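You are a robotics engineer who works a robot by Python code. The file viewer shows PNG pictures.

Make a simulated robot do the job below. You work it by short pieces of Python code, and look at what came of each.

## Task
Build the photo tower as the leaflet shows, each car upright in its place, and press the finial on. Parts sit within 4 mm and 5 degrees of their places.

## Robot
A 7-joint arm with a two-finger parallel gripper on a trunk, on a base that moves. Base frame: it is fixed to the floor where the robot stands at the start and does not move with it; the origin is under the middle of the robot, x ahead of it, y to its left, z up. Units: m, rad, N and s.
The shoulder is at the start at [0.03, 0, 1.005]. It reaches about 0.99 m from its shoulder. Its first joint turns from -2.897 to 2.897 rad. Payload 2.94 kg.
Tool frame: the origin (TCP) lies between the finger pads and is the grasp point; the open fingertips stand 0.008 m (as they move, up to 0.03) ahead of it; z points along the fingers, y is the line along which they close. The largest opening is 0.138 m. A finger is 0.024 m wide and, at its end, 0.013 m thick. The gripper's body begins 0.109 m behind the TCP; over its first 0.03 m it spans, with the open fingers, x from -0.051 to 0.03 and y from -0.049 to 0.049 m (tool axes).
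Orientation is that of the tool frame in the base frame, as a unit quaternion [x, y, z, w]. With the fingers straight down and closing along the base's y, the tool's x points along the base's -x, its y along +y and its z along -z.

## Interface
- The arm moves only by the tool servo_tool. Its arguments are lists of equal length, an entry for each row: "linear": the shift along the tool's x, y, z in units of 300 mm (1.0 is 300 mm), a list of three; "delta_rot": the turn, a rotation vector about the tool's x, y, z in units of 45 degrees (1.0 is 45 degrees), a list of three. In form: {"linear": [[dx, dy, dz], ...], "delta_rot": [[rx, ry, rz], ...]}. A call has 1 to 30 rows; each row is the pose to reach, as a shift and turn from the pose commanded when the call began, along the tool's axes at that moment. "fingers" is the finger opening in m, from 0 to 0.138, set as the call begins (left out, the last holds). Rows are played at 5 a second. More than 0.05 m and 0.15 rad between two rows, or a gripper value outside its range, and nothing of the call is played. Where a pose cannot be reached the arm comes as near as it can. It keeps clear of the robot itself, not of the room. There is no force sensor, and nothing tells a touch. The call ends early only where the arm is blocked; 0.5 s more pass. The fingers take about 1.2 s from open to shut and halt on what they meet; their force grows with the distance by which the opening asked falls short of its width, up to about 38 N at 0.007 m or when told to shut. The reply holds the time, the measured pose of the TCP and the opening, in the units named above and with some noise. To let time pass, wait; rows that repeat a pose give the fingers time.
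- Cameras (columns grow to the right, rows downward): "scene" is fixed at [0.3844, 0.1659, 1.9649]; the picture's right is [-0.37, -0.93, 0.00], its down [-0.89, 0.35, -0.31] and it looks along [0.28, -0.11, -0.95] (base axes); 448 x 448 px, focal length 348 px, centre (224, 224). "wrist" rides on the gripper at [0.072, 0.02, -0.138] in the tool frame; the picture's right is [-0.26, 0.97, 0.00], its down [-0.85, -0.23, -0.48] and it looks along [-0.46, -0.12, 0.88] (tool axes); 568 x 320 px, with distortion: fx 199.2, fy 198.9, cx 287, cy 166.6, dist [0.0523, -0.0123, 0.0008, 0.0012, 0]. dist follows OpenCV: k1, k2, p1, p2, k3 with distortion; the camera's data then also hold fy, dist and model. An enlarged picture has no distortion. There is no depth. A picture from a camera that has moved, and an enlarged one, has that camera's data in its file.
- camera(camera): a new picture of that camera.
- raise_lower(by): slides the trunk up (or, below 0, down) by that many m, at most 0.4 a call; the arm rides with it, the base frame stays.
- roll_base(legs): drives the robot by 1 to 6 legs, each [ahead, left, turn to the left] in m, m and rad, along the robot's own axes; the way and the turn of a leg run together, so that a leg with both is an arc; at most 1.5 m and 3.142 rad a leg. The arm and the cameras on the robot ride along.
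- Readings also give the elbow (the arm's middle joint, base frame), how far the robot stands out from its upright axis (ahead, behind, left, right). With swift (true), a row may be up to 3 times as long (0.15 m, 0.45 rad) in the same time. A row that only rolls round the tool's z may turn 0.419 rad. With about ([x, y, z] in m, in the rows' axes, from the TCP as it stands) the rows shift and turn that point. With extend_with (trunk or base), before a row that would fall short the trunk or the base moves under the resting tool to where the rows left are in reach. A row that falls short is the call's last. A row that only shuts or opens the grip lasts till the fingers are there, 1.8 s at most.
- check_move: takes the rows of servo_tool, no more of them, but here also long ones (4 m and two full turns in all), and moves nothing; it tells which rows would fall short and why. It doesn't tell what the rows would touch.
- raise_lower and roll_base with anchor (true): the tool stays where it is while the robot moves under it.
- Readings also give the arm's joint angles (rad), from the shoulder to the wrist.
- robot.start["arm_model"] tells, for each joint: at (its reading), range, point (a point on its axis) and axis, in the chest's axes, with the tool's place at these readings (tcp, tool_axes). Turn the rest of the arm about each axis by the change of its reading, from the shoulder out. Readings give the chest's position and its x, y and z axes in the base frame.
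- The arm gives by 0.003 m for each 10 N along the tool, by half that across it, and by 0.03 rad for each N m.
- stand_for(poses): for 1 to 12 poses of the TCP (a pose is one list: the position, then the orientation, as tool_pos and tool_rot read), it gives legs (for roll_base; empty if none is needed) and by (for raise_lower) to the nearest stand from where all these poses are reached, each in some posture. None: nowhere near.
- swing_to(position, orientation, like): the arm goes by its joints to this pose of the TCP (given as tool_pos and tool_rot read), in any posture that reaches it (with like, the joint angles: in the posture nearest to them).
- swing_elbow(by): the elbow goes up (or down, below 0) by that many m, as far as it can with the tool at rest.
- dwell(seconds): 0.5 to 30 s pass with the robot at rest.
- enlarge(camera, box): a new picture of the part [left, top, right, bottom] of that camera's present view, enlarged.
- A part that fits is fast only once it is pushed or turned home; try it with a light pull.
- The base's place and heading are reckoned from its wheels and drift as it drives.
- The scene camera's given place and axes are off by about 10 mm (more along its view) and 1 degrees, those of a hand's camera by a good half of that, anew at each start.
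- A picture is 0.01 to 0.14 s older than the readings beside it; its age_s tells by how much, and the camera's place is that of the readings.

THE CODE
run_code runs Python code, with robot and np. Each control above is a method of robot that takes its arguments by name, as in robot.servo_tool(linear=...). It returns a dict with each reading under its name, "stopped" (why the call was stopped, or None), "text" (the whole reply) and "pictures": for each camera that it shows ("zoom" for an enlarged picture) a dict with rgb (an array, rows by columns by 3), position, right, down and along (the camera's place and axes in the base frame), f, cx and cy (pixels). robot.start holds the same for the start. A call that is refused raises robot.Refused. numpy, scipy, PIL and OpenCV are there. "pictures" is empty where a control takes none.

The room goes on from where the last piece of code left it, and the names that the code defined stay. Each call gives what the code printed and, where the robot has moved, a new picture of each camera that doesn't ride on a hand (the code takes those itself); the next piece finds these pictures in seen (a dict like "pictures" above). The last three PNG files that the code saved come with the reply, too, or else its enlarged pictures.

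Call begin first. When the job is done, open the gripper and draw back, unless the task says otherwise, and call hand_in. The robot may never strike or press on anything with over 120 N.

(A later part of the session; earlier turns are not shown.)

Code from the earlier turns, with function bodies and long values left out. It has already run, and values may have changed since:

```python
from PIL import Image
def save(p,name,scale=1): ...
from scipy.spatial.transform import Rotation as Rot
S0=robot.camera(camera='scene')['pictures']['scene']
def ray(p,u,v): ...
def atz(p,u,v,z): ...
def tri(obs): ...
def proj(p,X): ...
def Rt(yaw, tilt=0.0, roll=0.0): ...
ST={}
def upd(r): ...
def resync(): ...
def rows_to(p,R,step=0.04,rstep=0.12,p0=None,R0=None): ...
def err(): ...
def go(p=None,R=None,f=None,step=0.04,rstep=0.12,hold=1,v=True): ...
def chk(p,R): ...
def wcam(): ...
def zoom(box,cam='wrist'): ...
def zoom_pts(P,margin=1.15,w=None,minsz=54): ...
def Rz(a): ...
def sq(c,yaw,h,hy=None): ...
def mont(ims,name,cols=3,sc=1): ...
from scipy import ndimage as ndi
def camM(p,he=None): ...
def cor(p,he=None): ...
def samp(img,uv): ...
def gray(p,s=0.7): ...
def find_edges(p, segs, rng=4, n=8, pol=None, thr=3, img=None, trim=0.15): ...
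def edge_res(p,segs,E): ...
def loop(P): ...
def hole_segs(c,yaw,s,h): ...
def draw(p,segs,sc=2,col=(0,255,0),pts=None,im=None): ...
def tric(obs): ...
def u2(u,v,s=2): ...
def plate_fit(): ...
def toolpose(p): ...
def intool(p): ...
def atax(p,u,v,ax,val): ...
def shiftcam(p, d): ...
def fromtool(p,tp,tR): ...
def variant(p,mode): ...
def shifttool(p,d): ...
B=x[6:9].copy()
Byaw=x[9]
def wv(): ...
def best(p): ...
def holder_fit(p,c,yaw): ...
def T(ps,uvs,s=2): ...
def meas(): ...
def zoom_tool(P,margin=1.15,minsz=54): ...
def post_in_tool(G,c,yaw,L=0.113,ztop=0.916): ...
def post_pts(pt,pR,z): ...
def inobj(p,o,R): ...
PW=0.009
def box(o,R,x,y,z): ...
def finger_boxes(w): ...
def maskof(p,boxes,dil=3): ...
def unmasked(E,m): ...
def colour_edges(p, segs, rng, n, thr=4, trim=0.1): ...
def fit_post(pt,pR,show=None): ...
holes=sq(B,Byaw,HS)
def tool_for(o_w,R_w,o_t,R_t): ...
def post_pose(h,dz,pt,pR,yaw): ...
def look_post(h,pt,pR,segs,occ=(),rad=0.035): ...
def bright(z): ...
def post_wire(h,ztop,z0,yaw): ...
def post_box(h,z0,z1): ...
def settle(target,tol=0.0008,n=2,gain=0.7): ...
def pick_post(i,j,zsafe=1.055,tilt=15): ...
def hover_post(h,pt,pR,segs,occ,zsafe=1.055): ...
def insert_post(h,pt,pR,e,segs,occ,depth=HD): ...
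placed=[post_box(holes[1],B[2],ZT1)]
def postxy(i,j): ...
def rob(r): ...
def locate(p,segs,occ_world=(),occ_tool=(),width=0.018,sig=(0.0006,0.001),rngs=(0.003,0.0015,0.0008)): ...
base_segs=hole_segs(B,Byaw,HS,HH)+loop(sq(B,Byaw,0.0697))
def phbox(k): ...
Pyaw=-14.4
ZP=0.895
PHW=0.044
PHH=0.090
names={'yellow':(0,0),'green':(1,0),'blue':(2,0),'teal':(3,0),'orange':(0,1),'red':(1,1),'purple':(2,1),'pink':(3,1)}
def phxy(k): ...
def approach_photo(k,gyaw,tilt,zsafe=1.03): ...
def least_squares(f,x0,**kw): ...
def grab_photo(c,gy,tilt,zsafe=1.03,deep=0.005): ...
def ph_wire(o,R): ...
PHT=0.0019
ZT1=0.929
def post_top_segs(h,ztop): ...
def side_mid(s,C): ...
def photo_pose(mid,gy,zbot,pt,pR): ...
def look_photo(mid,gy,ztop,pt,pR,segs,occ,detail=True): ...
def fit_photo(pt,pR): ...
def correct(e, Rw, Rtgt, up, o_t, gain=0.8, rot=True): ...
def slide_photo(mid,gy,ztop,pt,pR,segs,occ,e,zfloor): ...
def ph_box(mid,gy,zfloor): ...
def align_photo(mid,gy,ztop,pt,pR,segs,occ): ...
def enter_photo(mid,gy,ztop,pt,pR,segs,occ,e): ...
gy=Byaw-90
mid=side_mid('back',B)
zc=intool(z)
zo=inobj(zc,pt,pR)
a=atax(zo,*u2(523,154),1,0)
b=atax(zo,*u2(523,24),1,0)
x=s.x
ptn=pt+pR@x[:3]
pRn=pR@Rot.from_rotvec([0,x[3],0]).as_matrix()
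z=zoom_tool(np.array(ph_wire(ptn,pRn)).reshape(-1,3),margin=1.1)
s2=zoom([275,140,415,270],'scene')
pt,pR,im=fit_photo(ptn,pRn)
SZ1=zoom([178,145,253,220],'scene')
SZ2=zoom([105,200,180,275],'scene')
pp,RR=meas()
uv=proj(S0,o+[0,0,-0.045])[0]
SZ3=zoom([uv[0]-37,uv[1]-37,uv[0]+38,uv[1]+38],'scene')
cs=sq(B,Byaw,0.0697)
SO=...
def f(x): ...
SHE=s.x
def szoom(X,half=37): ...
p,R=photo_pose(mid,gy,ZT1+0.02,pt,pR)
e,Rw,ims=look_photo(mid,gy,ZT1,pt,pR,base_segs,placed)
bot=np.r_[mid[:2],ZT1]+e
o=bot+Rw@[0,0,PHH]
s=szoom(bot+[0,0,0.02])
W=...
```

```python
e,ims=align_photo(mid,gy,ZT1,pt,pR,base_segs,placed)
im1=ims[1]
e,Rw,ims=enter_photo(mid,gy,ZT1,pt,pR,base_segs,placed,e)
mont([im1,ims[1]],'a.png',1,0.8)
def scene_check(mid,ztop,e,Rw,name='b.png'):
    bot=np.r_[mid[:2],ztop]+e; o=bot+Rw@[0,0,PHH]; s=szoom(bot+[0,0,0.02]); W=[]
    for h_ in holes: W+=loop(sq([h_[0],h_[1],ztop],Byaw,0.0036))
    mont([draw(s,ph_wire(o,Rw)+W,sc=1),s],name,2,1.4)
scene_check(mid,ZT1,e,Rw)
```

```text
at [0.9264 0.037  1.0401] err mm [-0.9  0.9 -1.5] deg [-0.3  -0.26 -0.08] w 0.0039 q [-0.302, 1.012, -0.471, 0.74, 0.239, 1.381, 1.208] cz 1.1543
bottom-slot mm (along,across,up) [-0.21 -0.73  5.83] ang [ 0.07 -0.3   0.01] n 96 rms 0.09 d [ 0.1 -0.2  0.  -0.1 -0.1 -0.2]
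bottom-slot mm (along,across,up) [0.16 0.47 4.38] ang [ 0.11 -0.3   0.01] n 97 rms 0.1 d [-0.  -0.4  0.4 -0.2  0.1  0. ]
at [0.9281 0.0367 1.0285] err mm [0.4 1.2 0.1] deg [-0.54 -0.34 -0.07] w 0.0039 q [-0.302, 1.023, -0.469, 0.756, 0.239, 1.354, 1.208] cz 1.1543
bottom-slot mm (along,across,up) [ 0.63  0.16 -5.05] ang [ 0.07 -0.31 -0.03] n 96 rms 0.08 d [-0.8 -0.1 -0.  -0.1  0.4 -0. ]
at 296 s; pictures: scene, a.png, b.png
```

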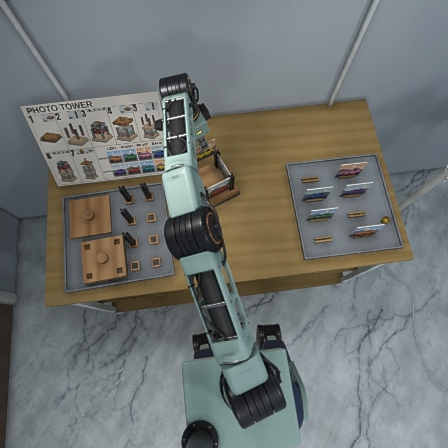

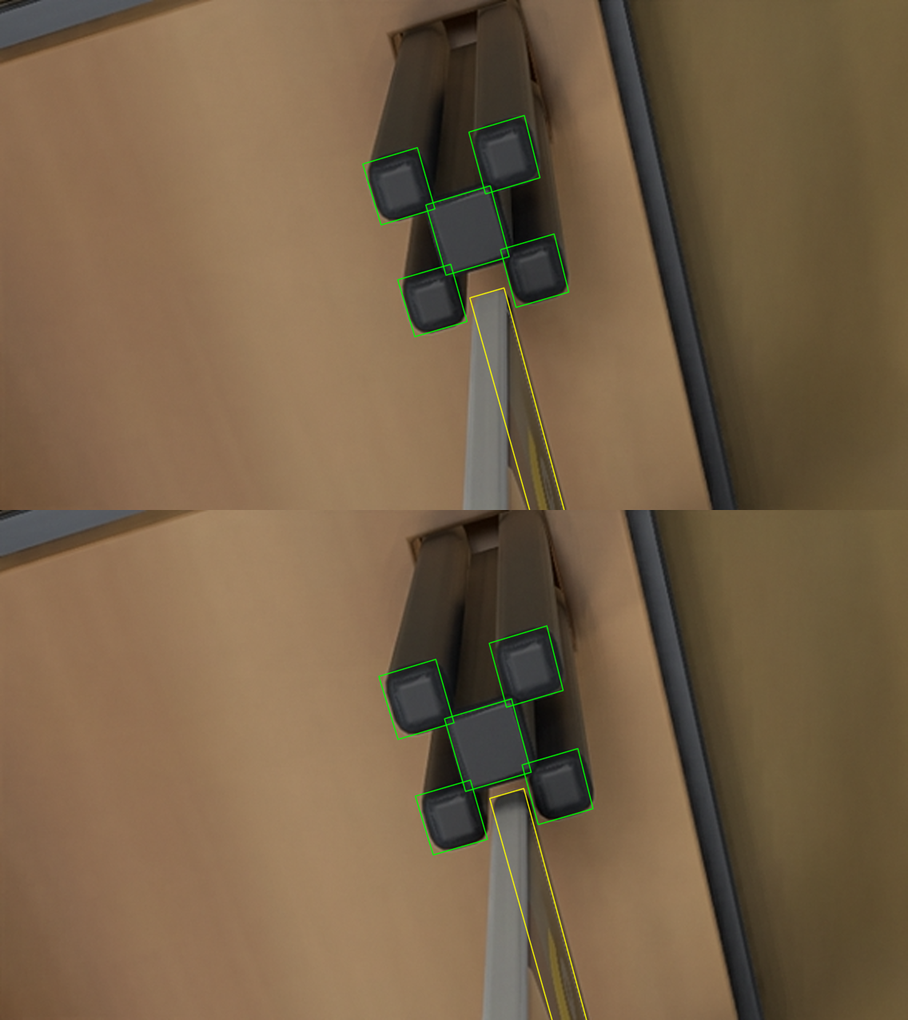

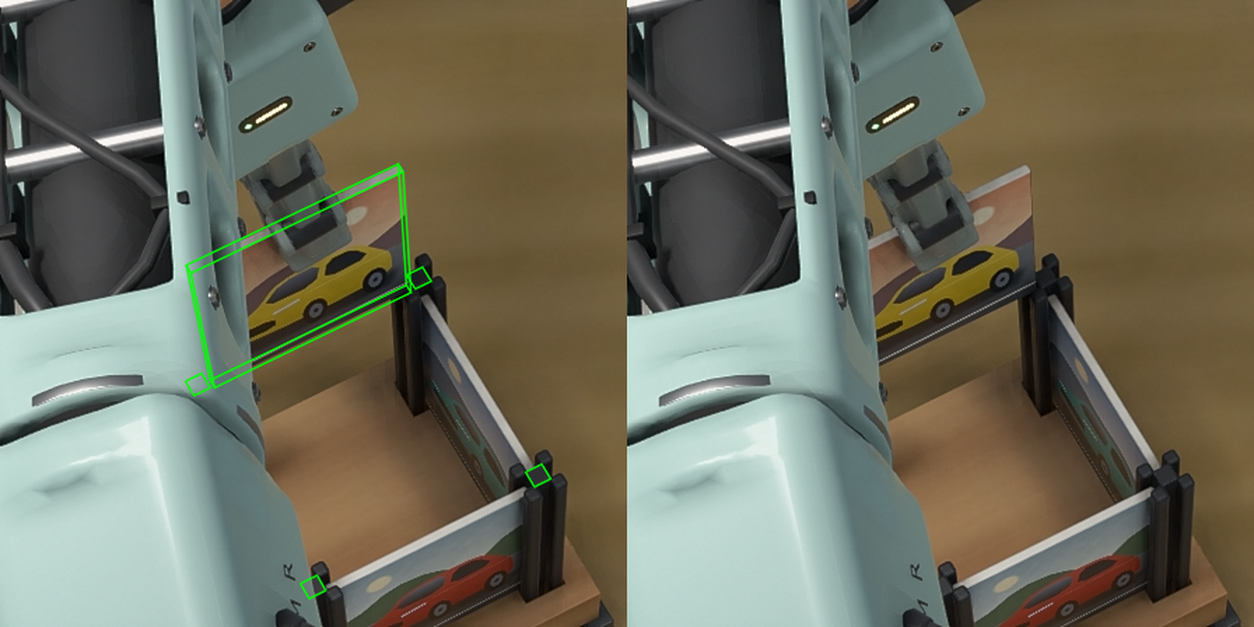

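```python
ok,ims=slide_photo(mid,gy,ZT1,pt,pR,base_segs,placed,e,B[2]); print(ok)
Image.fromarray(ims[-1]).save('a.png')
assert ok
placed.append(ph_box(mid,gy,B[2]))
def phxy(k):
    i,j=names[k]; return np.array([0.6227,-0.2682,ZP])+Rz(Pyaw)@np.array([0.0755*(i-1)+0.0045,-0.1344*j,0])
def approach_photo(k,gyaw,tilt,zsafe=1.03,move=True):
    c=phxy(k); RP=Rt(gyaw,tilt); Rp=Rz(gyaw)
    if move:
        if not go([ST['cp'][0],ST['cp'][1],max(zsafe,ST['cp'][2])],f=0.036,v=False): return
        t=chk([c[0],c[1],0.99],RP)
        if t!='every row is in reach': print(t); return
        if not go([c[0],c[1],0.99],RP,v=False): return
        if not go(c+[0,0,0.045],RP,hold=3,v=False): return
    z=zoom_pts(np.r_[sq(c,gyaw,0.05,0.01),sq(c-[0,0,0.09],gyaw,0.05,0.01)],margin=1.05)
    pc=best(z); g=ndi.gaussian_filter(z['rgb'].min(2).astype(float),0.7); m=maskof(intool(z),finger_boxes(0.036),3)
    sc=[]
    for dy in np.arange(-0.012,0.0121,0.0003):
        v=[samp(g,proj(pc,c+np.array([[a,dy+b,0] for a in np.linspace(-0.038,0.02,20)])@Rp.T)).mean() for b in(-0.0025,-0.001,0,0.001,0.0025)]
        sc.append((min(v[1:4])-(v[0]+v[4])/2,dy))
    dy=max(sc)[1]
    # stand: colour edges of its two bars (wood against grey)
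    def pose(x): return c+Rp@[x[0],x[1],0], Rz(gyaw+x[2]*1000)@Rot.from_rotvec([x[3],0,0]).as_matrix()
    def sg(x):
        o,R=pose(x); t=0.0015
        return loop(o+sq([0,0,0],0,PHW,0.00165)@R.T)+[(o+R@[-PHW,-t,-0.003],o+R@[-PHW,-t,-PHH+0.002]),(o+R@[-PHW,t,-PHH+0.002],o+R@[-PHW,t,-0.003])]
    sc=[]
    for rl in np.arange(-0.15,0.151,0.004):
        o,R=pose([0,dy,0,rl]); v=[samp(g,proj(pc,o+np.array([[-PHW,b,a] for a in np.linspace(-0.015,-0.085,20)])@R.T)).mean() for b in(-0.0022,-0.0007,0,0.0007,0.0022)]
        sc.append((min(v[1:4])-(v[0]+v[4])/2,rl))
    x=np.array([0,dy,0,max(sc)[1]])
    for rg in (0.0012,0.0008):
        ppm=z['f']/0.19; S=sg(x)
        E=[((0,2,4,5)[i],q) for i,q in find_edges(pc,[S[0],S[2],S[4],S[5]],rng=rg*ppm,n=25,img=g,pol=[-1,-1,1,1],trim=0.05)]
        E+=[((1,3)[i],q) for i,q in find_edges(pc,[S[1],S[3]],rng=0.003*ppm,n=3,img=g,pol=[-1,-1],trim=0.35)]
        E=unmasked(E,m)
        x=least_squares(lambda x:np.r_[rob(edge_res(pc,sg(x),E)/0.7),x/[0.003,0.01,0.001,0.1]],x,x_scale=1e-3).x
    o,R=pose(x); bot=o+R@[0,0,-0.085]
    print('photo top offset mm',(x[:2]*1000).round(2),'yaw',(x[2]*1000).round(2),'lean deg',np.degrees(x[3]).round(2),'foot offset',(Rp.T@(bot-c)*1000).round(1),np.bincount([e[0] for e in E]),np.std(edge_res(pc,sg(x),E)).round(2))
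    return np.r_[bot[:2],ZP],gyaw+x[2]*1000,draw(pc,ph_wire(o,R))
c,g0,im0=approach_photo('purple',Pyaw-90,10); Image.fromarray(im0).save('b.png')
```

```text
bottom-slot mm (along,across,up) [  0.02   0.29 -19.82] ang [ 0.02 -0.29 -0.01] n 95 rms 0.08 d [ 0.1 -0.2  0.  -0.1 -0.1 -0.1]
bottom-slot mm (along,across,up) [  0.93   0.62 -46.04] ang [-0.04 -0.26  0.04] n 94 rms 0.12 d [ 0.1  0.8 -0.1  0.3 -0.  -0.4]
bottom-slot mm (along,across,up) [ -0.5   -0.67 -69.09] ang [ 0.04 -0.37 -0.14] n 91 rms 0.12 d [ 0.4  0.   0.2  0.  -0.   0.3]
bottom-slot mm (along,across,up) [  0.42  -0.21 -92.05] ang [-0.06 -0.2  -0.01] n 89 rms 0.09 d [-0.  -0.4  0.2 -0.1  0.1 -0. ]
at [0.9277 0.0367 0.9363] err mm [ 0.2  0.4 -1. ] deg [-0.48  0.08  0.06] w 0.0039 q [-0.314, 1.105, -0.447, 0.867, 0.251, 1.173, 1.215] cz 1.1543
bottom-slot mm (along,across,up) [ -0.19  -0.83 -96.71] ang [-0.19 -0.21 -0.05] n 85 rms 0.09 d [-0.2  0.5 -0.1  0.1  0.1 -0. ]
True
photo top offset mm [ 1.25 -1.55] yaw -0.4 lean deg -2.54 foot offset [  1.2  -5.3 -84.9] [25  3 25  3 25 25] 0.24
at 312 s; pictures: scene, a.png, b.png
```

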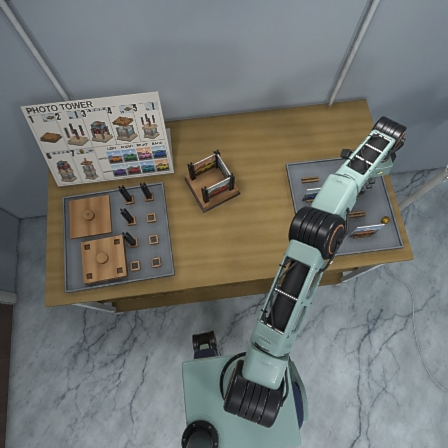

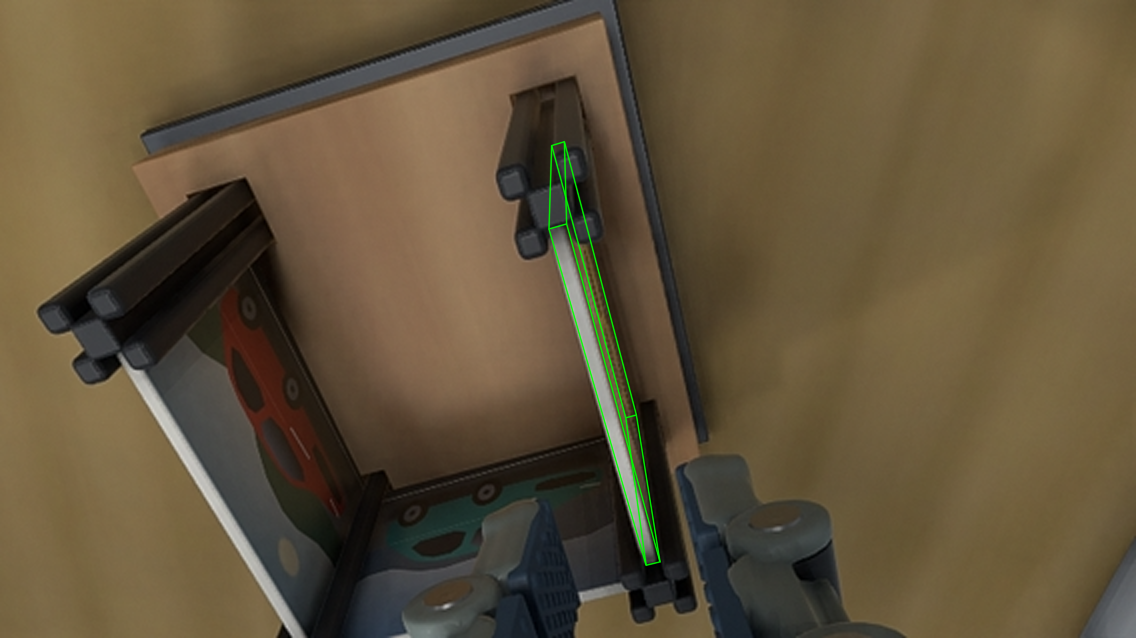

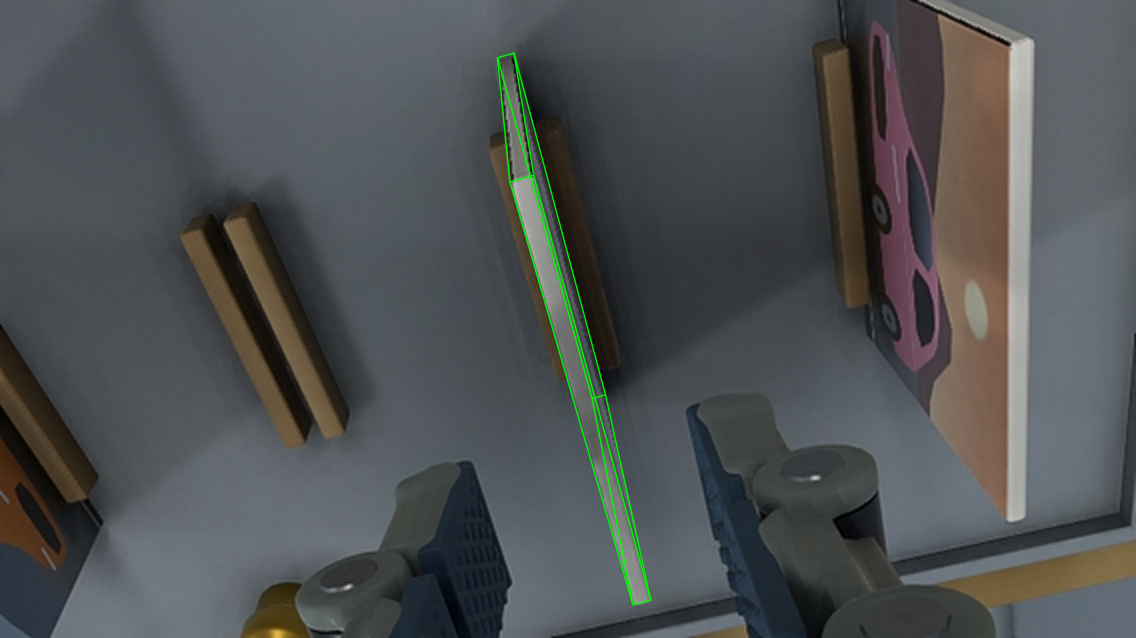

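```python
pt,pR=grab_photo(c,g0,10)
gy=Byaw-180; mid=side_mid('left',B)
go([0.72,-0.10,1.04],Rt(-90,10),hold=2)
pt,pR,im=fit_photo(pt,pR)
z=zoom_tool(np.array(ph_wire(pt,pR)).reshape(-1,3),margin=1.1)
Image.fromarray(draw(intool(z),ph_wire(pt,pR))).save('a.png')
go([0.76,0.0,1.04],Rt(-140,10))
p,R=photo_pose(mid,gy,ZT1+0.02,pt,pR); print(chk(p,R))
```

```text
settled [ 0.5 -0.7 -0.4]
width 0.0042
at [ 0.7201 -0.1007  1.0396] err mm [ 0.1 -0.7 -0.4] deg [ 0.02 -0.09 -0.07] w 0.0042 q [-0.237, 0.534, -0.567, 1.637, 0.152, 0.962, 0.984] cz 1.1534
in-hand [-0.74 -0.39 -0.02  4.6  -0.08  0.62 -0.03  0.03] rms 0.37 [20 20  9  5  8]
at [ 0.7608 -0.0003  1.0392] err mm [ 0.8 -0.3 -0.8] deg [-0.1  -0.14 -0.06] w 0.0042 q [-0.492, 0.705, -0.747, 1.443, 0.319, 1.241, 1.932] cz 1.1532
every row is in reach
at 324 s; pictures: scene, a.png
```

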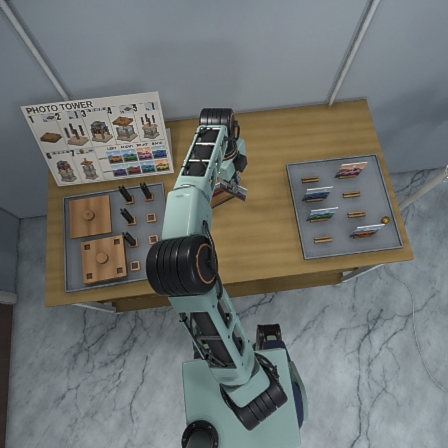

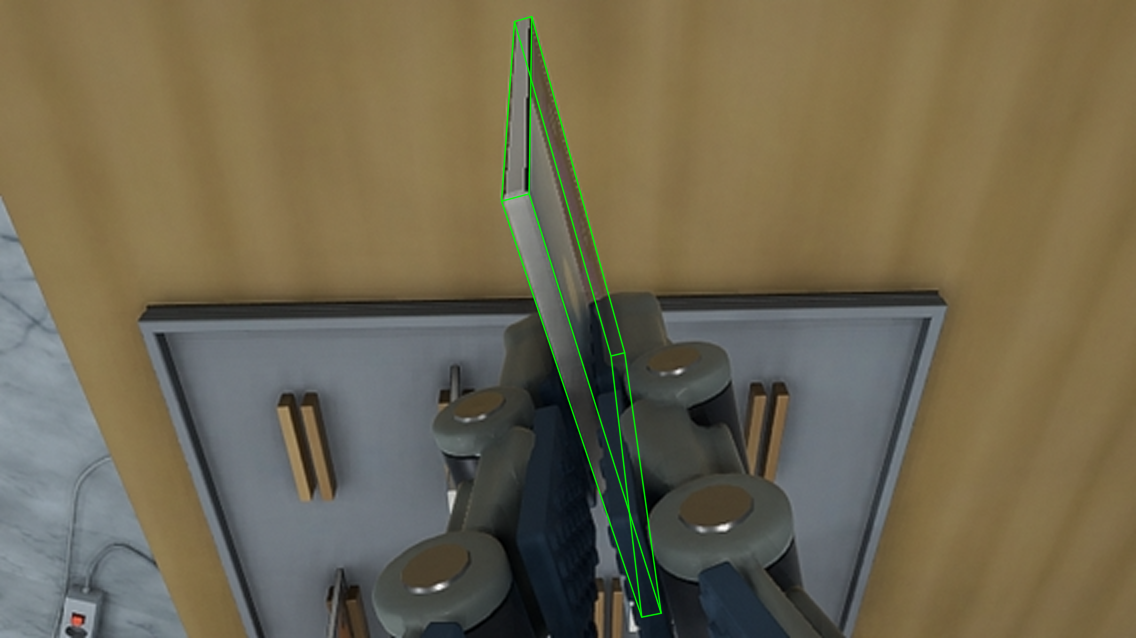

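```python
e,ims=align_photo(mid,gy,ZT1,pt,pR,base_segs,placed)
Image.fromarray(ims[0]).save('a.png');Image.fromarray(ims[1]).save('b.png')
```

```text
at [0.872  0.0798 1.018 ] err mm [ 0.3  0.7 -3.3] deg [-0.19 -0.11  0.14] w 0.0042 q [-0.393, 1.073, -0.728, 0.777, 0.55, 1.609, 2.672] cz 1.1531
bottom-slot mm (along,across,up) [-0.64  1.48  5.76] ang [0.27 0.1  0.05] n 28 rms 0.14 d [ 0.3 -1.4 -0.2 -0.7 -0.1 -0.2]
bottom-slot mm (along,across,up) [ 1.83 -0.11  3.94] ang [ 0.03 -0.43  0.07] n 24 rms 0.13 d [ 0.4 -1.3 -0.2 -0.7 -0.2 -0.3]
bottom-slot mm (along,across,up) [-1.76 -0.12  1.72] ang [ 0.01 -0.39  0.09] n 26 rms 0.13 d [ 0.6 -0.9 -0.2 -0.5 -0.3 -0.1]
bottom-slot mm (along,across,up) [-0.37  0.19  1.65] ang [-0.03 -0.37  0.1 ] n 26 rms 0.13 d [ 0.9 -0.9 -0.2 -0.5 -0.4 -0.1]
at 330 s; pictures: scene, a.png, b.png
```

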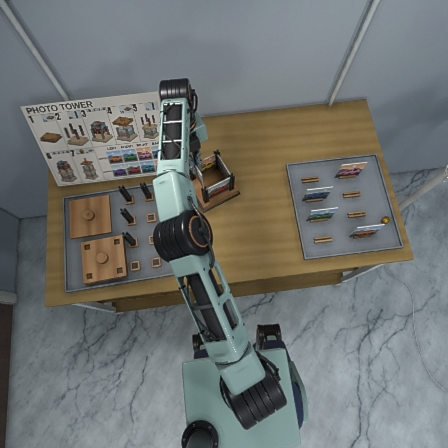

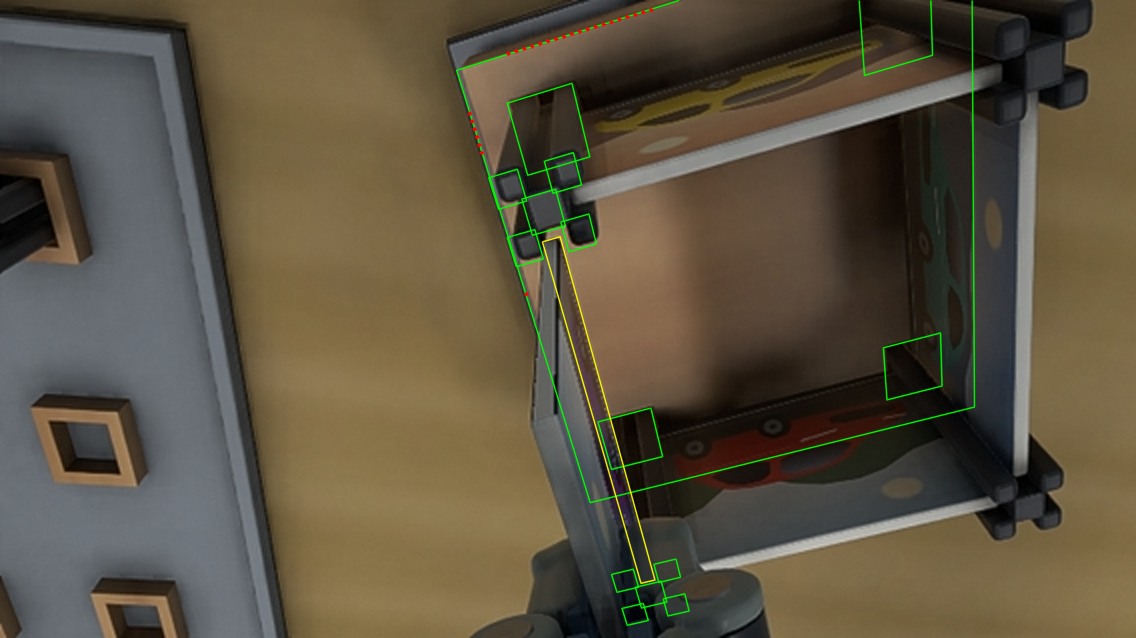

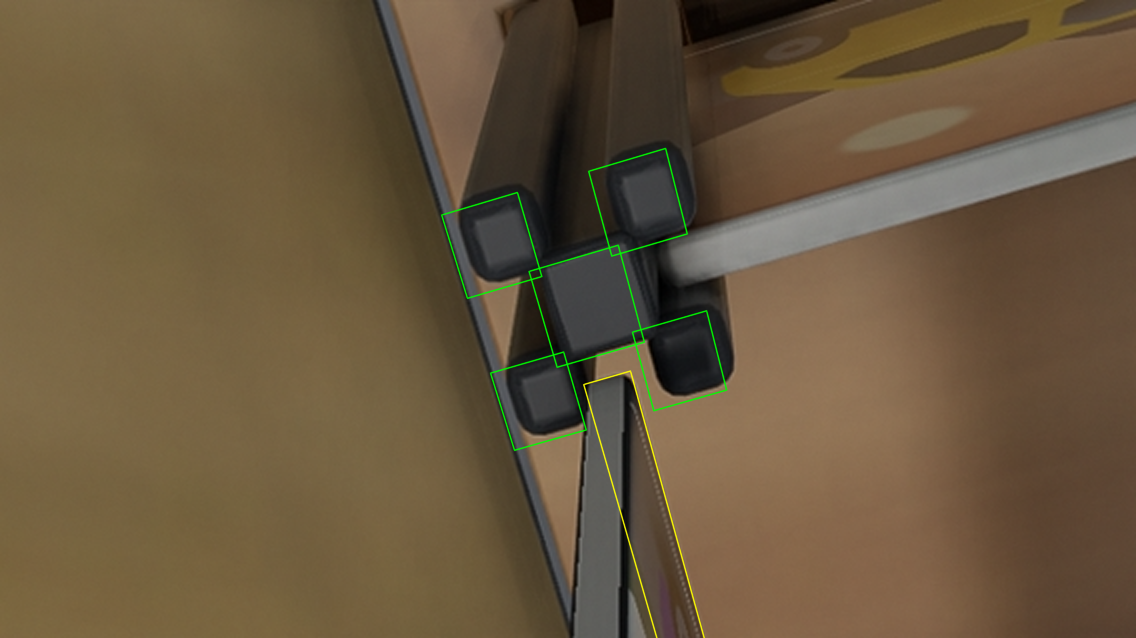

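```python
z=zoom_pts(np.r_[sq([B[0],B[1],ZT1],Byaw,0.06)],margin=1.05)
held=box(pt,pR,(-PHW,PHW),(-PHT,PHT),(-PHH,0))
Lc=locate(z,base_segs,placed,[held],width=0.004); print(Lc['d']*1000)
ims=[]
for k in (2,1,0):
    zz=zoom_pts(sq(np.r_[holes[k][:2],ZT1],gy,0.012),w=z['w']); cam=cor(fromtool(zz,Lc['p'],Lc['R']))
    ims.append(draw(cam,post_top_segs(holes[k],ZT1))[100:540,350:800])
mont(ims,'a.png',3)
e,Rw,_=look_photo(mid,gy,ZT1,pt,pR,base_segs,placed,detail=False)
scene_check(mid,ZT1,e,Rw)
```

```text
[ 0.9311 -0.9189 -0.1891 -0.4633 -0.4231 -0.1036]
bottom-slot mm (along,across,up) [-0.37  0.19  1.65] ang [-0.03 -0.37  0.1 ] n 26 rms 0.13 d [ 0.9 -0.9 -0.2 -0.5 -0.4 -0.1]
at 330 s; pictures: a.png, b.png
```

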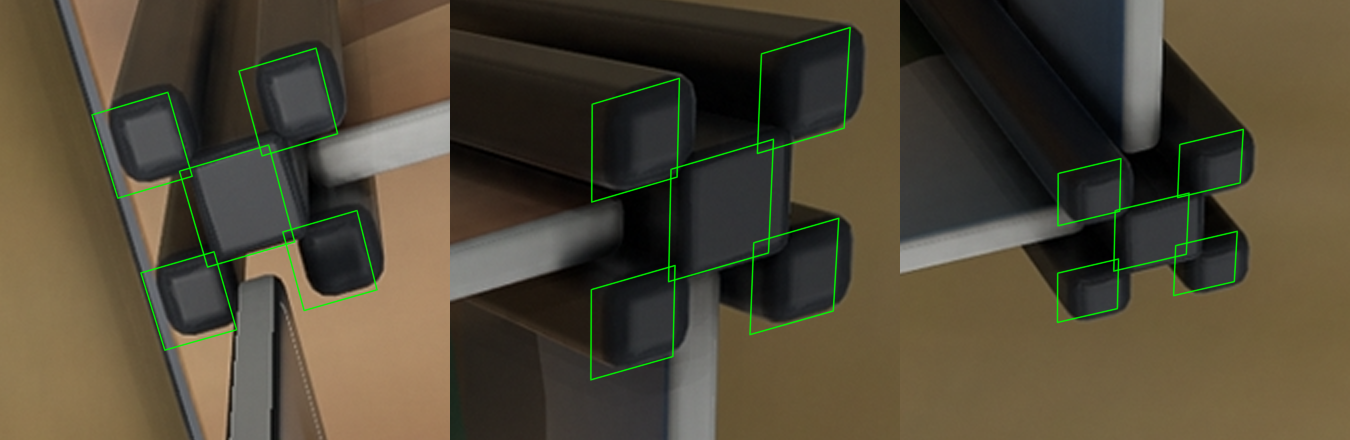

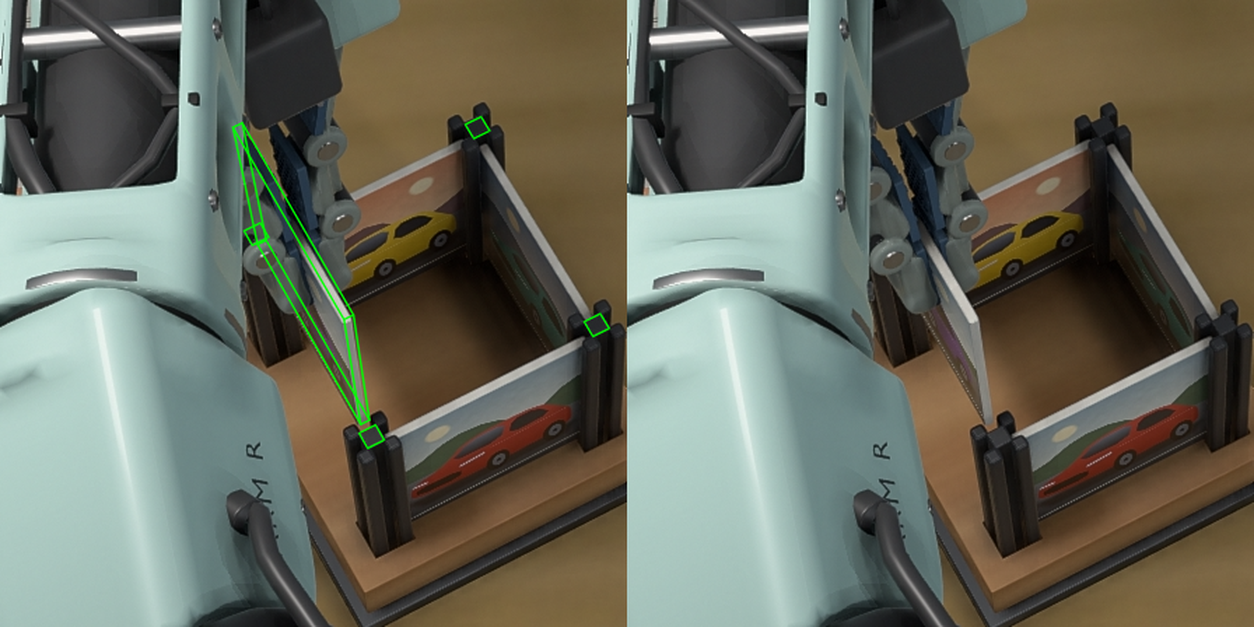

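```python
def hits(o,X,b,margin):
    # do the segments o->X pass through box b (8 corners)?
    c=b.mean(0); ax=np.array([b[4]-b[0],b[2]-b[0],b[1]-b[0]]); hl=np.linalg.norm(ax,axis=1)/2; ax/=2*hl[:,None]; hl=hl+margin
    o_=ax@(o-c); d=(X-o)@ax.T; d=np.where(np.abs(d)<1e-12,1e-12,d)
    t1=(-hl-o_)/d; t2=(hl-o_)/d; tn=np.minimum(t1,t2).max(1); tf=np.maximum(t1,t2).min(1)
    return (tn<tf)&(tn<1-0.004/np.linalg.norm(X-o,axis=1))&(tf>0)
def is_post(b): return abs(np.linalg.norm(b[4]-b[0])-2*PW)<1e-4 and abs(np.linalg.norm(b[2]-b[0])-2*PW)<1e-4
def post_sils(cam,b):
    c=b.mean(0); z0,z1=b[:,2].min(),b[:,2].max(); o=cam['position']; v=(c-o)[:2]; dist=np.linalg.norm(v)
    if dist<0.025: return []
    v/=dist; n=np.array([-v[1],v[0]]); C=sq([c[0],c[1],0],Byaw,0.0077)[:,:2]; ang=((C-o[:2])@n)/((C-o[:2])@v); out=[]
    for k,sg in((ang.argmax(),1),(ang.argmin(),-1)):
        vv=C[k]-o[:2]; vv/=np.linalg.norm(vv); q=C[k]+sg*0.0011*np.array([-vv[1],vv[0]])
        A,Bb=np.r_[q,z0+0.01],np.r_[q,z1-0.004]; out.append((A,Bb) if sg<0 else (Bb,A))
    return out
_loc1=locate
def locate(p,segs,occ_world=(),occ_tool=(),width=0.018,sig=(0.0006,0.001),rngs=(0.0025,0.0013,0.0008),sil=True):
    a,Ra=toolpose(p); a=(a+p['tp'])/2; d=np.zeros(6)
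    mk=lambda d:cor(fromtool(p,a+d[:3],Rot.from_rotvec(d[3:]).as_matrix()@Ra))
    cam=mk(d); o=cam['position']; m=maskof(intool(p),list(occ_tool)+finger_boxes(width),4)
    ppm=p['f']/np.linalg.norm(np.mean(np.array(segs).reshape(-1,3),0)-o)
    S=list(segs); own=[None]*len(S)
    if sil:
        for k,b in enumerate(occ_world):
            if is_post(b):
                for s_ in post_sils(cam,b): S.append(s_); own.append(k)
    # cut into visible pieces of about 6 px
    P=[];grp=[];kind=[]
    for i,(A,Bb) in enumerate(S):
        A=np.array(A);Bb=np.array(Bb)
        if min((A-o)@cam['along'],(Bb-o)@cam['along'])<0.02: continue
        uv=proj(cam,np.array([A,Bb])); n=int(np.clip(np.linalg.norm(uv[1]-uv[0])/7,1,150)); t=np.linspace(0.04,0.96,n+1)
        X=A+(Bb-A)*((t[1:]+t[:-1])/2)[:,None]; vis=np.ones(n,bool)
        for k,b in enumerate(occ_world):
            if k!=own[i]: vis&=~hits(o,X,b,0.002)
        for j in np.where(vis)[0]: P.append((A+(Bb-A)*t[j],A+(Bb-A)*t[j+1])); grp.append(i); kind.append(own[i] is not None)
    grp=np.array(grp); kind=np.array(kind,bool); i0=np.where(~kind)[0]; i1=np.where(kind)[0]; g=gray(p)
    for rg in rngs:
        c_=mk(d); r_=max(1.5,rg*ppm)
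        E=[(i0[i],q) for i,q in colour_edges(c_,[P[k] for k in i0],r_,1,trim=0.5)]
        E+=[(i1[i],q) for i,q in find_edges(c_,[P[k] for k in i1],rng=r_,n=1,pol=[SILPOL]*len(i1),thr=7,img=g,trim=0.5)]
        E=unmasked(E,m)
        if not E: break
        gi=grp[[e[0] for e in E]]; cnt=np.bincount(gi); wt=np.sqrt(np.minimum(1,4/cnt[gi]))
        s=least_squares(lambda d:np.r_[wt*rob(edge_res(mk(d),P,E)/(0.0003*ppm)),d[:3]/sig[0],d[3:]/sig[1]],d,x_scale=1e-3); d=s.x
    rs=edge_res(mk(d),P,E)
    return dict(p=a+d[:3],R=Rot.from_rotvec(d[3:]).as_matrix()@Ra,cam=mk(d),E=E,rms=np.std(rs)/ppm*1000 if len(rs) else -1,d=d,nsil=int(kind[[e[0] for e in E]].sum()))
# polarity: brighter away from the post
b=placed[0]; A,Bb=post_sils(Lc['cam'],b)[0]; uv=proj(Lc['cam'],np.array([A,Bb,b.mean(0)])); t=uv[1]-uv[0]
SILPOL=-int(np.sign((uv[2]-uv[0])@[-t[1],t[0]])); print(SILPOL)
e,Rw,ims=look_photo(mid,gy,ZT1,pt,pR,base_segs,placed)
Image.fromarray(ims[0]).save('a.png');Image.fromarray(ims[1]).save('b.png')
```

```text
1
bottom-slot mm (along,across,up) [-0.37 -0.6   2.38] ang [-0.05 -0.38  0.12] n 26 rms 0.23 d [ 0.9 -0.2  0.5 -0.2 -0.3  0.2]
at 330 s; pictures: a.png, b.png
```

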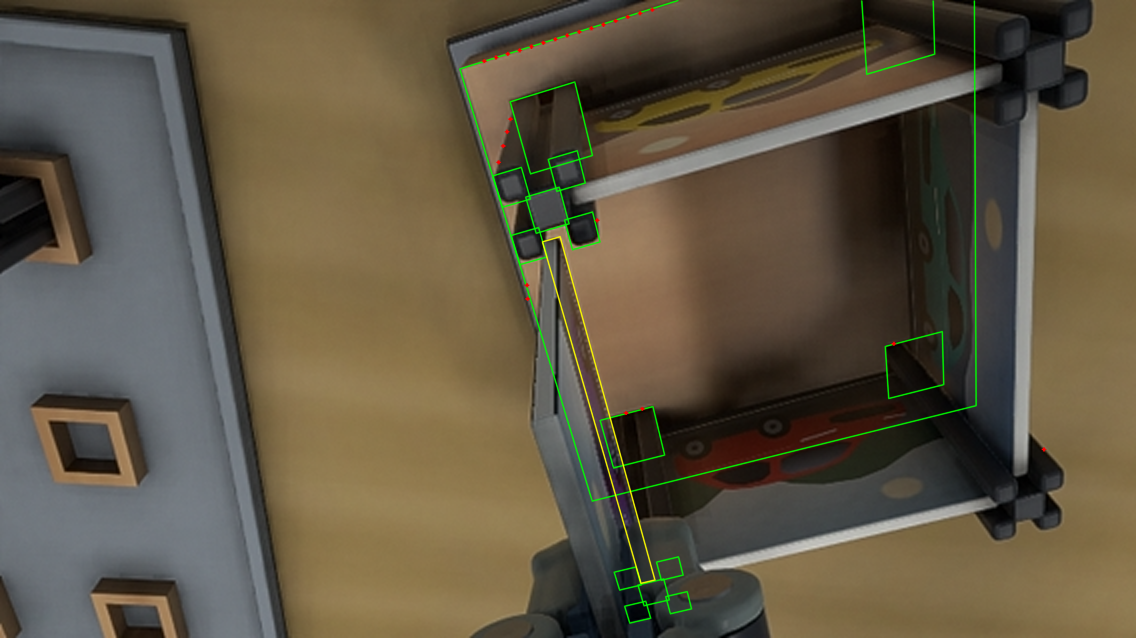

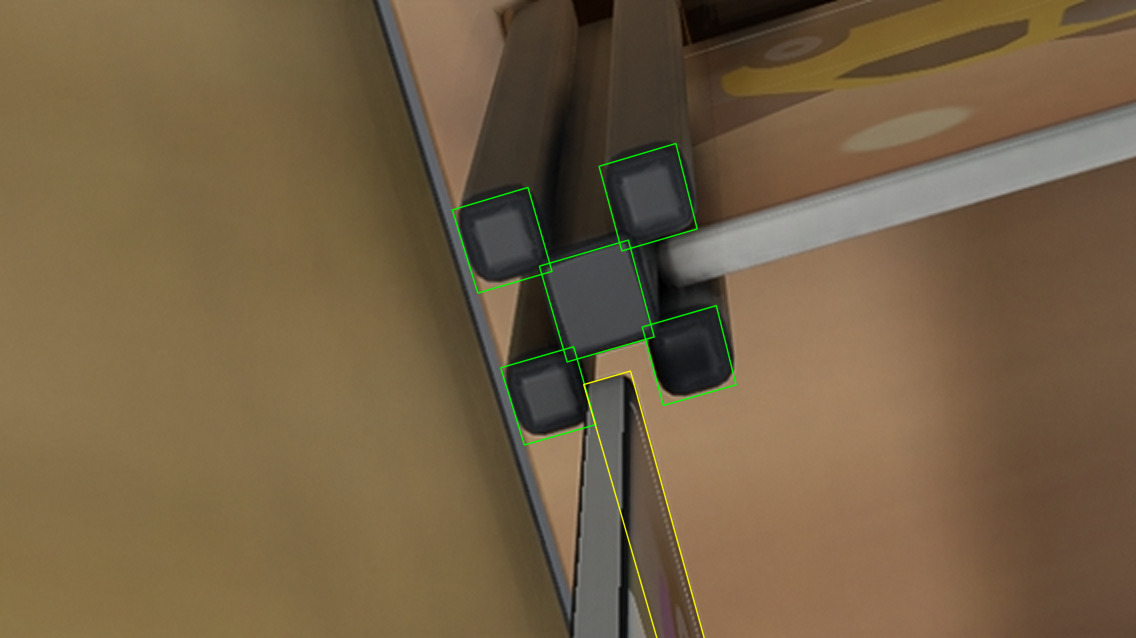

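```python
BIAS=np.array([-0.0002,0.00025,0]); bot_t=pt+pR@[0,0,-PHH]
for k in range(4):
    el=Rz(gy).T@e-BIAS
    if abs(el[0])<0.0007 and abs(el[1])<0.00045: break
    correct(e-Rz(gy)@BIAS,Rw,Rz(gy),0.002,bot_t,gain=0.6,rot=False)
    e,Rw,ims=look_photo(mid,gy,ZT1,pt,pR,base_segs,placed)
im1=ims[1]
e,Rw,ims=enter_photo(mid,gy,ZT1,pt,pR,base_segs,placed,e)
mont([im1,ims[1]],'a.png',1,0.8); scene_check(mid,ZT1,e,Rw)
```

```text
bottom-slot mm (along,across,up) [0.35 0.4  2.52] ang [-0.05 -0.23  0.15] n 24 rms 0.18 d [ 0.2 -0.6  0.4 -0.3  0.1  0.2]
at [0.8714 0.0802 1.0075] err mm [-0.1  0.8 -0.5] deg [-0.29  0.25  0.28] w 0.0042 q [-0.391, 1.093, -0.721, 0.778, 0.553, 1.597, 2.672] cz 1.1532
bottom-slot mm (along,across,up) [-0.34 -0.23 -5.99] ang [ 0.05 -0.29  0.19] n 28 rms 0.28 d [ 0.8 -0.7  0.5 -1.1 -0.  -0.3]
at 332 s; pictures: scene, a.png, b.png
```

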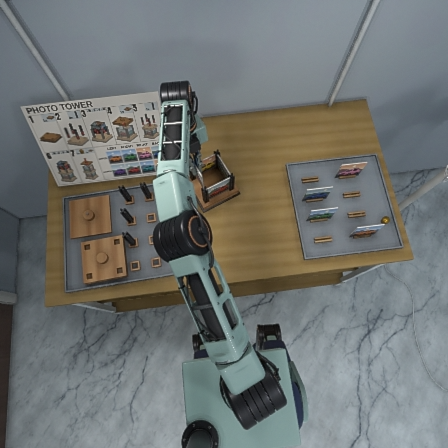

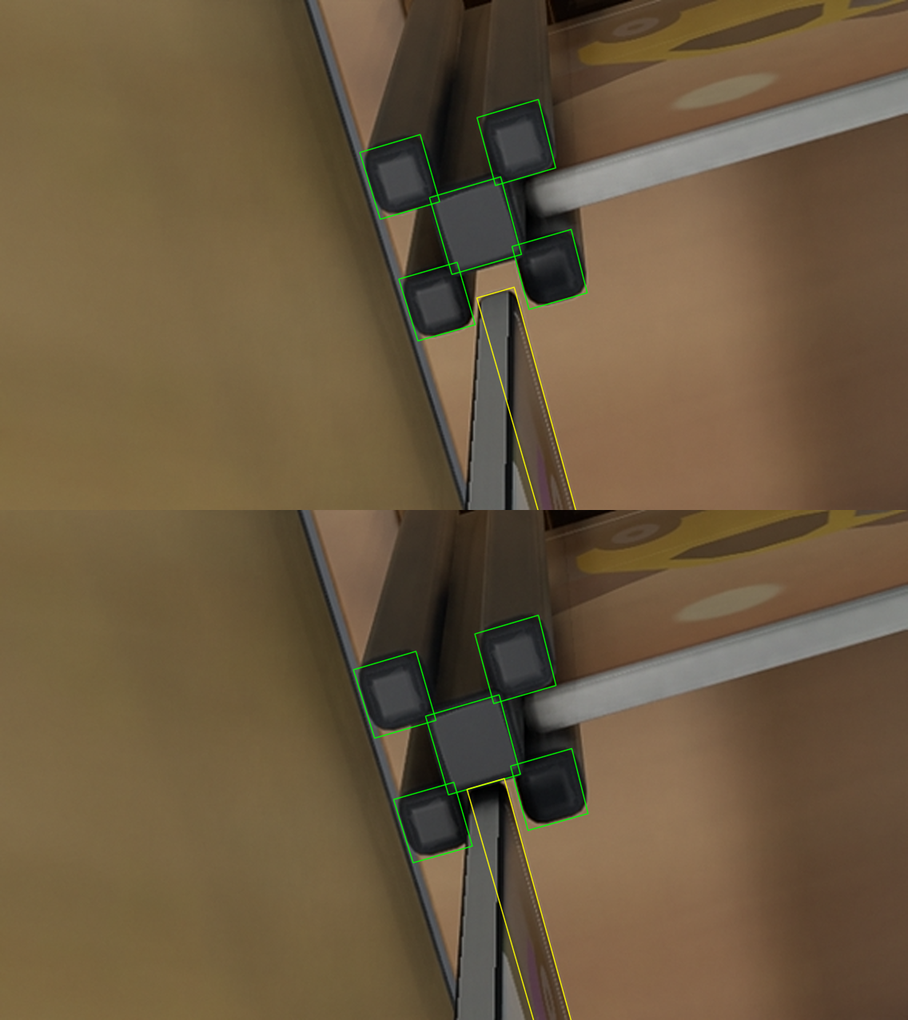

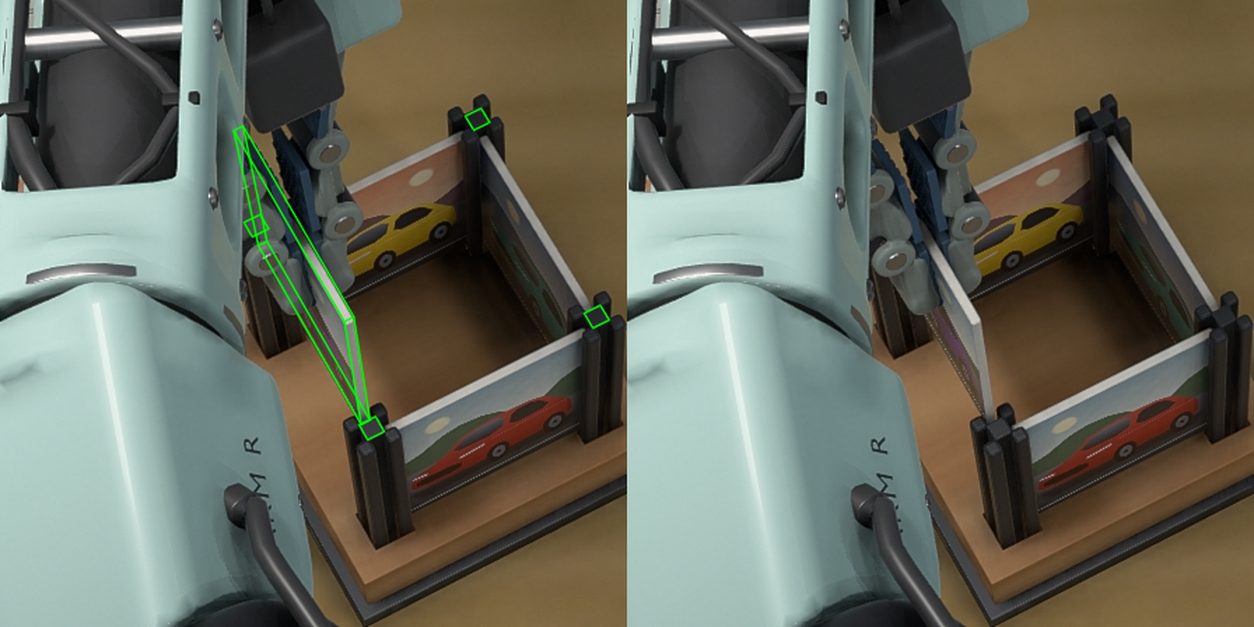

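```python
ok,ims=slide_photo(mid,gy,ZT1,pt,pR,base_segs,placed,e,B[2]); print(ok)
Image.fromarray(ims[-1]).save('a.png')
assert ok
placed.append(ph_box(mid,gy,B[2]))
go(ST['cp']+[-0.03,0,0.04],v=False)
go([0.78,0.12,1.04],Rt(-85,5),v=False)
go([0.72,0.30,1.04],Rt(-12,5),f=0.138,v=False)
SC=cor(S0,SHE)
DK=atz(SC,102.5,258.5,0.845); RF=atz(SC,89,215,0.835); print(DK,RF)
go([0.72,0.42,1.0],Rt(-12,5),hold=3)
DZ=[zoom_pts(sq([DK[0],DK[1],0.83],-12,0.08),margin=1.05)]
save(DZ[0],'b.png',2)
s=szoom(B+[0,0,0.05]); save(s,'c.png',2)
```

```text
bottom-slot mm (along,across,up) [  0.34  -0.21 -19.55] ang [ 0.1  -0.43  0.13] n 28 rms 0.19 d [ 0.1 -0.2  0.3 -0.7  0.  -0.6]
bottom-slot mm (along,across,up) [ -0.04   0.12 -45.53] ang [-0.01 -0.36  0.17] n 27 rms 0.17 d [ 0.3 -0.2  0.5 -0.5  0.2 -0.2]
bottom-slot mm (along,across,up) [  0.56  -0.29 -69.55] ang [-0.11 -0.41  0.17] n 26 rms 0.23 d [ 0.9  0.3  0.1  0.3 -0.4 -0.1]
bottom-slot mm (along,across,up) [  0.3   -0.18 -92.09] ang [-0.05 -0.31  0.08] n 26 rms 0.32 d [ 0.2  0.  -0.2  0.2 -0.8 -0.5]
at [0.8737 0.0784 0.9183] err mm [ 1.7 -0.7  0.8] deg [-0.29  0.14  0.28] w 0.0042 q [-0.4, 1.183, -0.684, 0.866, 0.576, 1.428, 2.655] cz 1.1533
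bottom-slot mm (along,across,up) [ -0.75   0.25 -95.97] ang [-0.07 -0.18  0.  ] n 27 rms 0.32 d [-0.3 -0.1 -0.2  0.  -0.6 -0.5]
True
[0.7517 0.4601 0.845 ] [0.9196 0.4658 0.835 ]
at [0.7222 0.4202 1.0005] err mm [2.2 0.2 0.5] deg [-0.17 -0.05  0.05] w 0.1376 q [-0.922, 0.536, -0.18, 1.66, 0.04, 0.89, 0.705] cz 1.1529
at 351 s; pictures: scene, a.png, b.png, c.png
```

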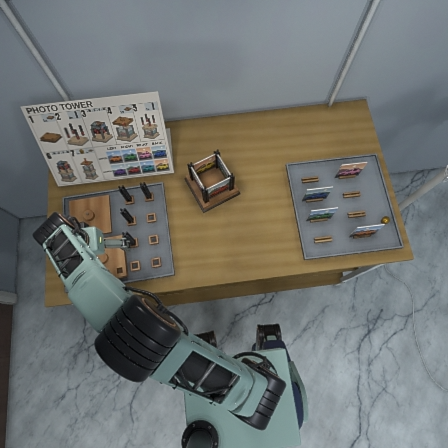

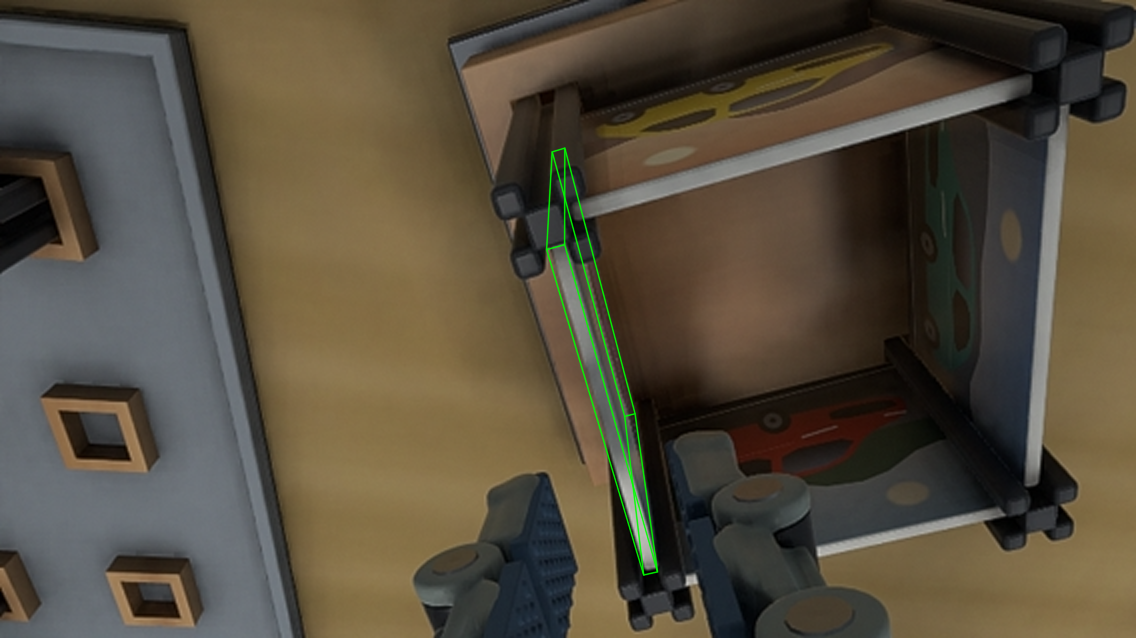

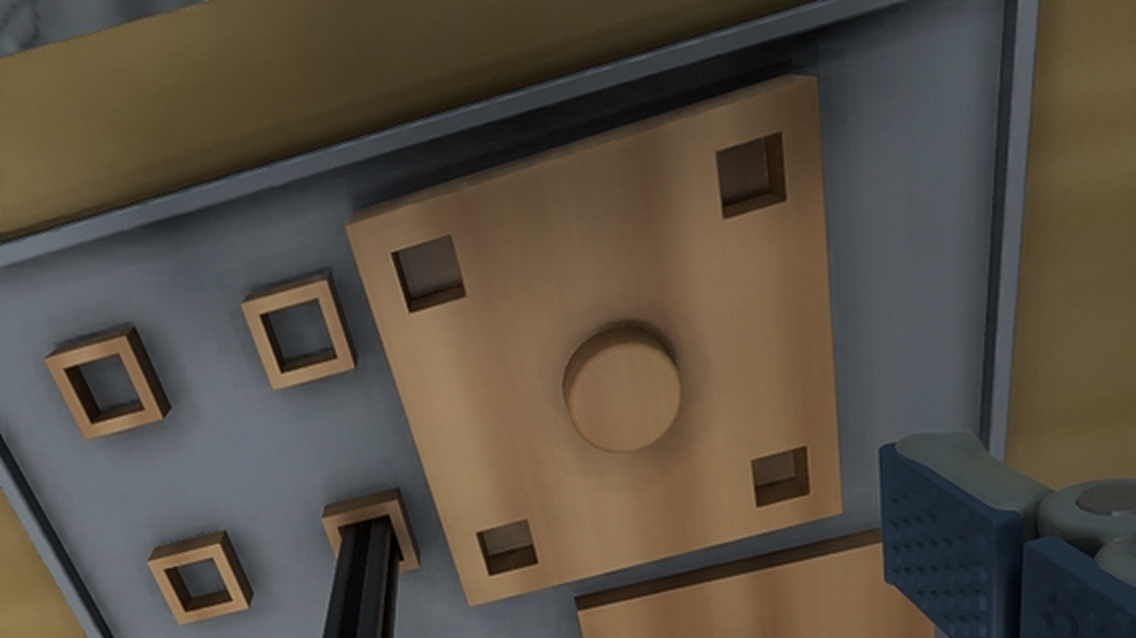

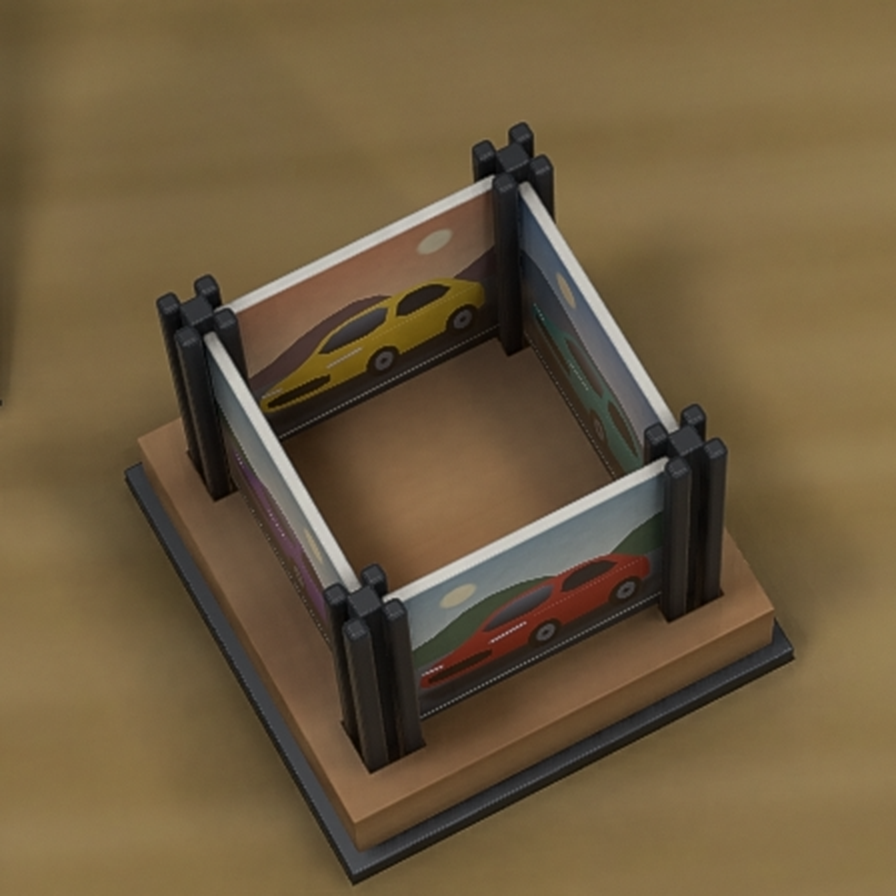

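```python
go([0.74,0.44,0.97],Rt(10,35),hold=3)
DZ.append(zoom_pts(sq([DK[0],DK[1],0.83],-12,0.075),margin=1.05)); RZ=[zoom_pts(sq([RF[0],RF[1],0.82],-12,0.075),margin=1.1)]
go([0.76,0.45,0.98],Rt(78,15),hold=3)
DZ.append(zoom_pts(sq([DK[0],DK[1],0.83],-12,0.075),margin=1.05)); RZ.append(zoom_pts(sq([RF[0],RF[1],0.82],-12,0.075),margin=1.1))
save(DZ[1],'a.png',2);save(DZ[2],'b.png',2); mont(RZ,'c.png',1,1.6)
```

```text
at [0.7422 0.4407 0.968 ] err mm [ 2.2  0.7 -2. ] deg [-0.27 -0.07  0.02] w 0.1376 q [-1.367, 0.527, -0.555, 2.075, -0.38, 0.07, 0.894] cz 1.1529
at [0.761  0.4498 0.9787] err mm [ 1.  -0.2 -1.3] deg [-0.02  0.18  0.06] w 0.1376 q [-0.157, 0.763, 0.763, 1.59, -0.41, 0.812, -0.632] cz 1.1529
at 356 s; pictures: scene, a.png, b.png, c.png
```

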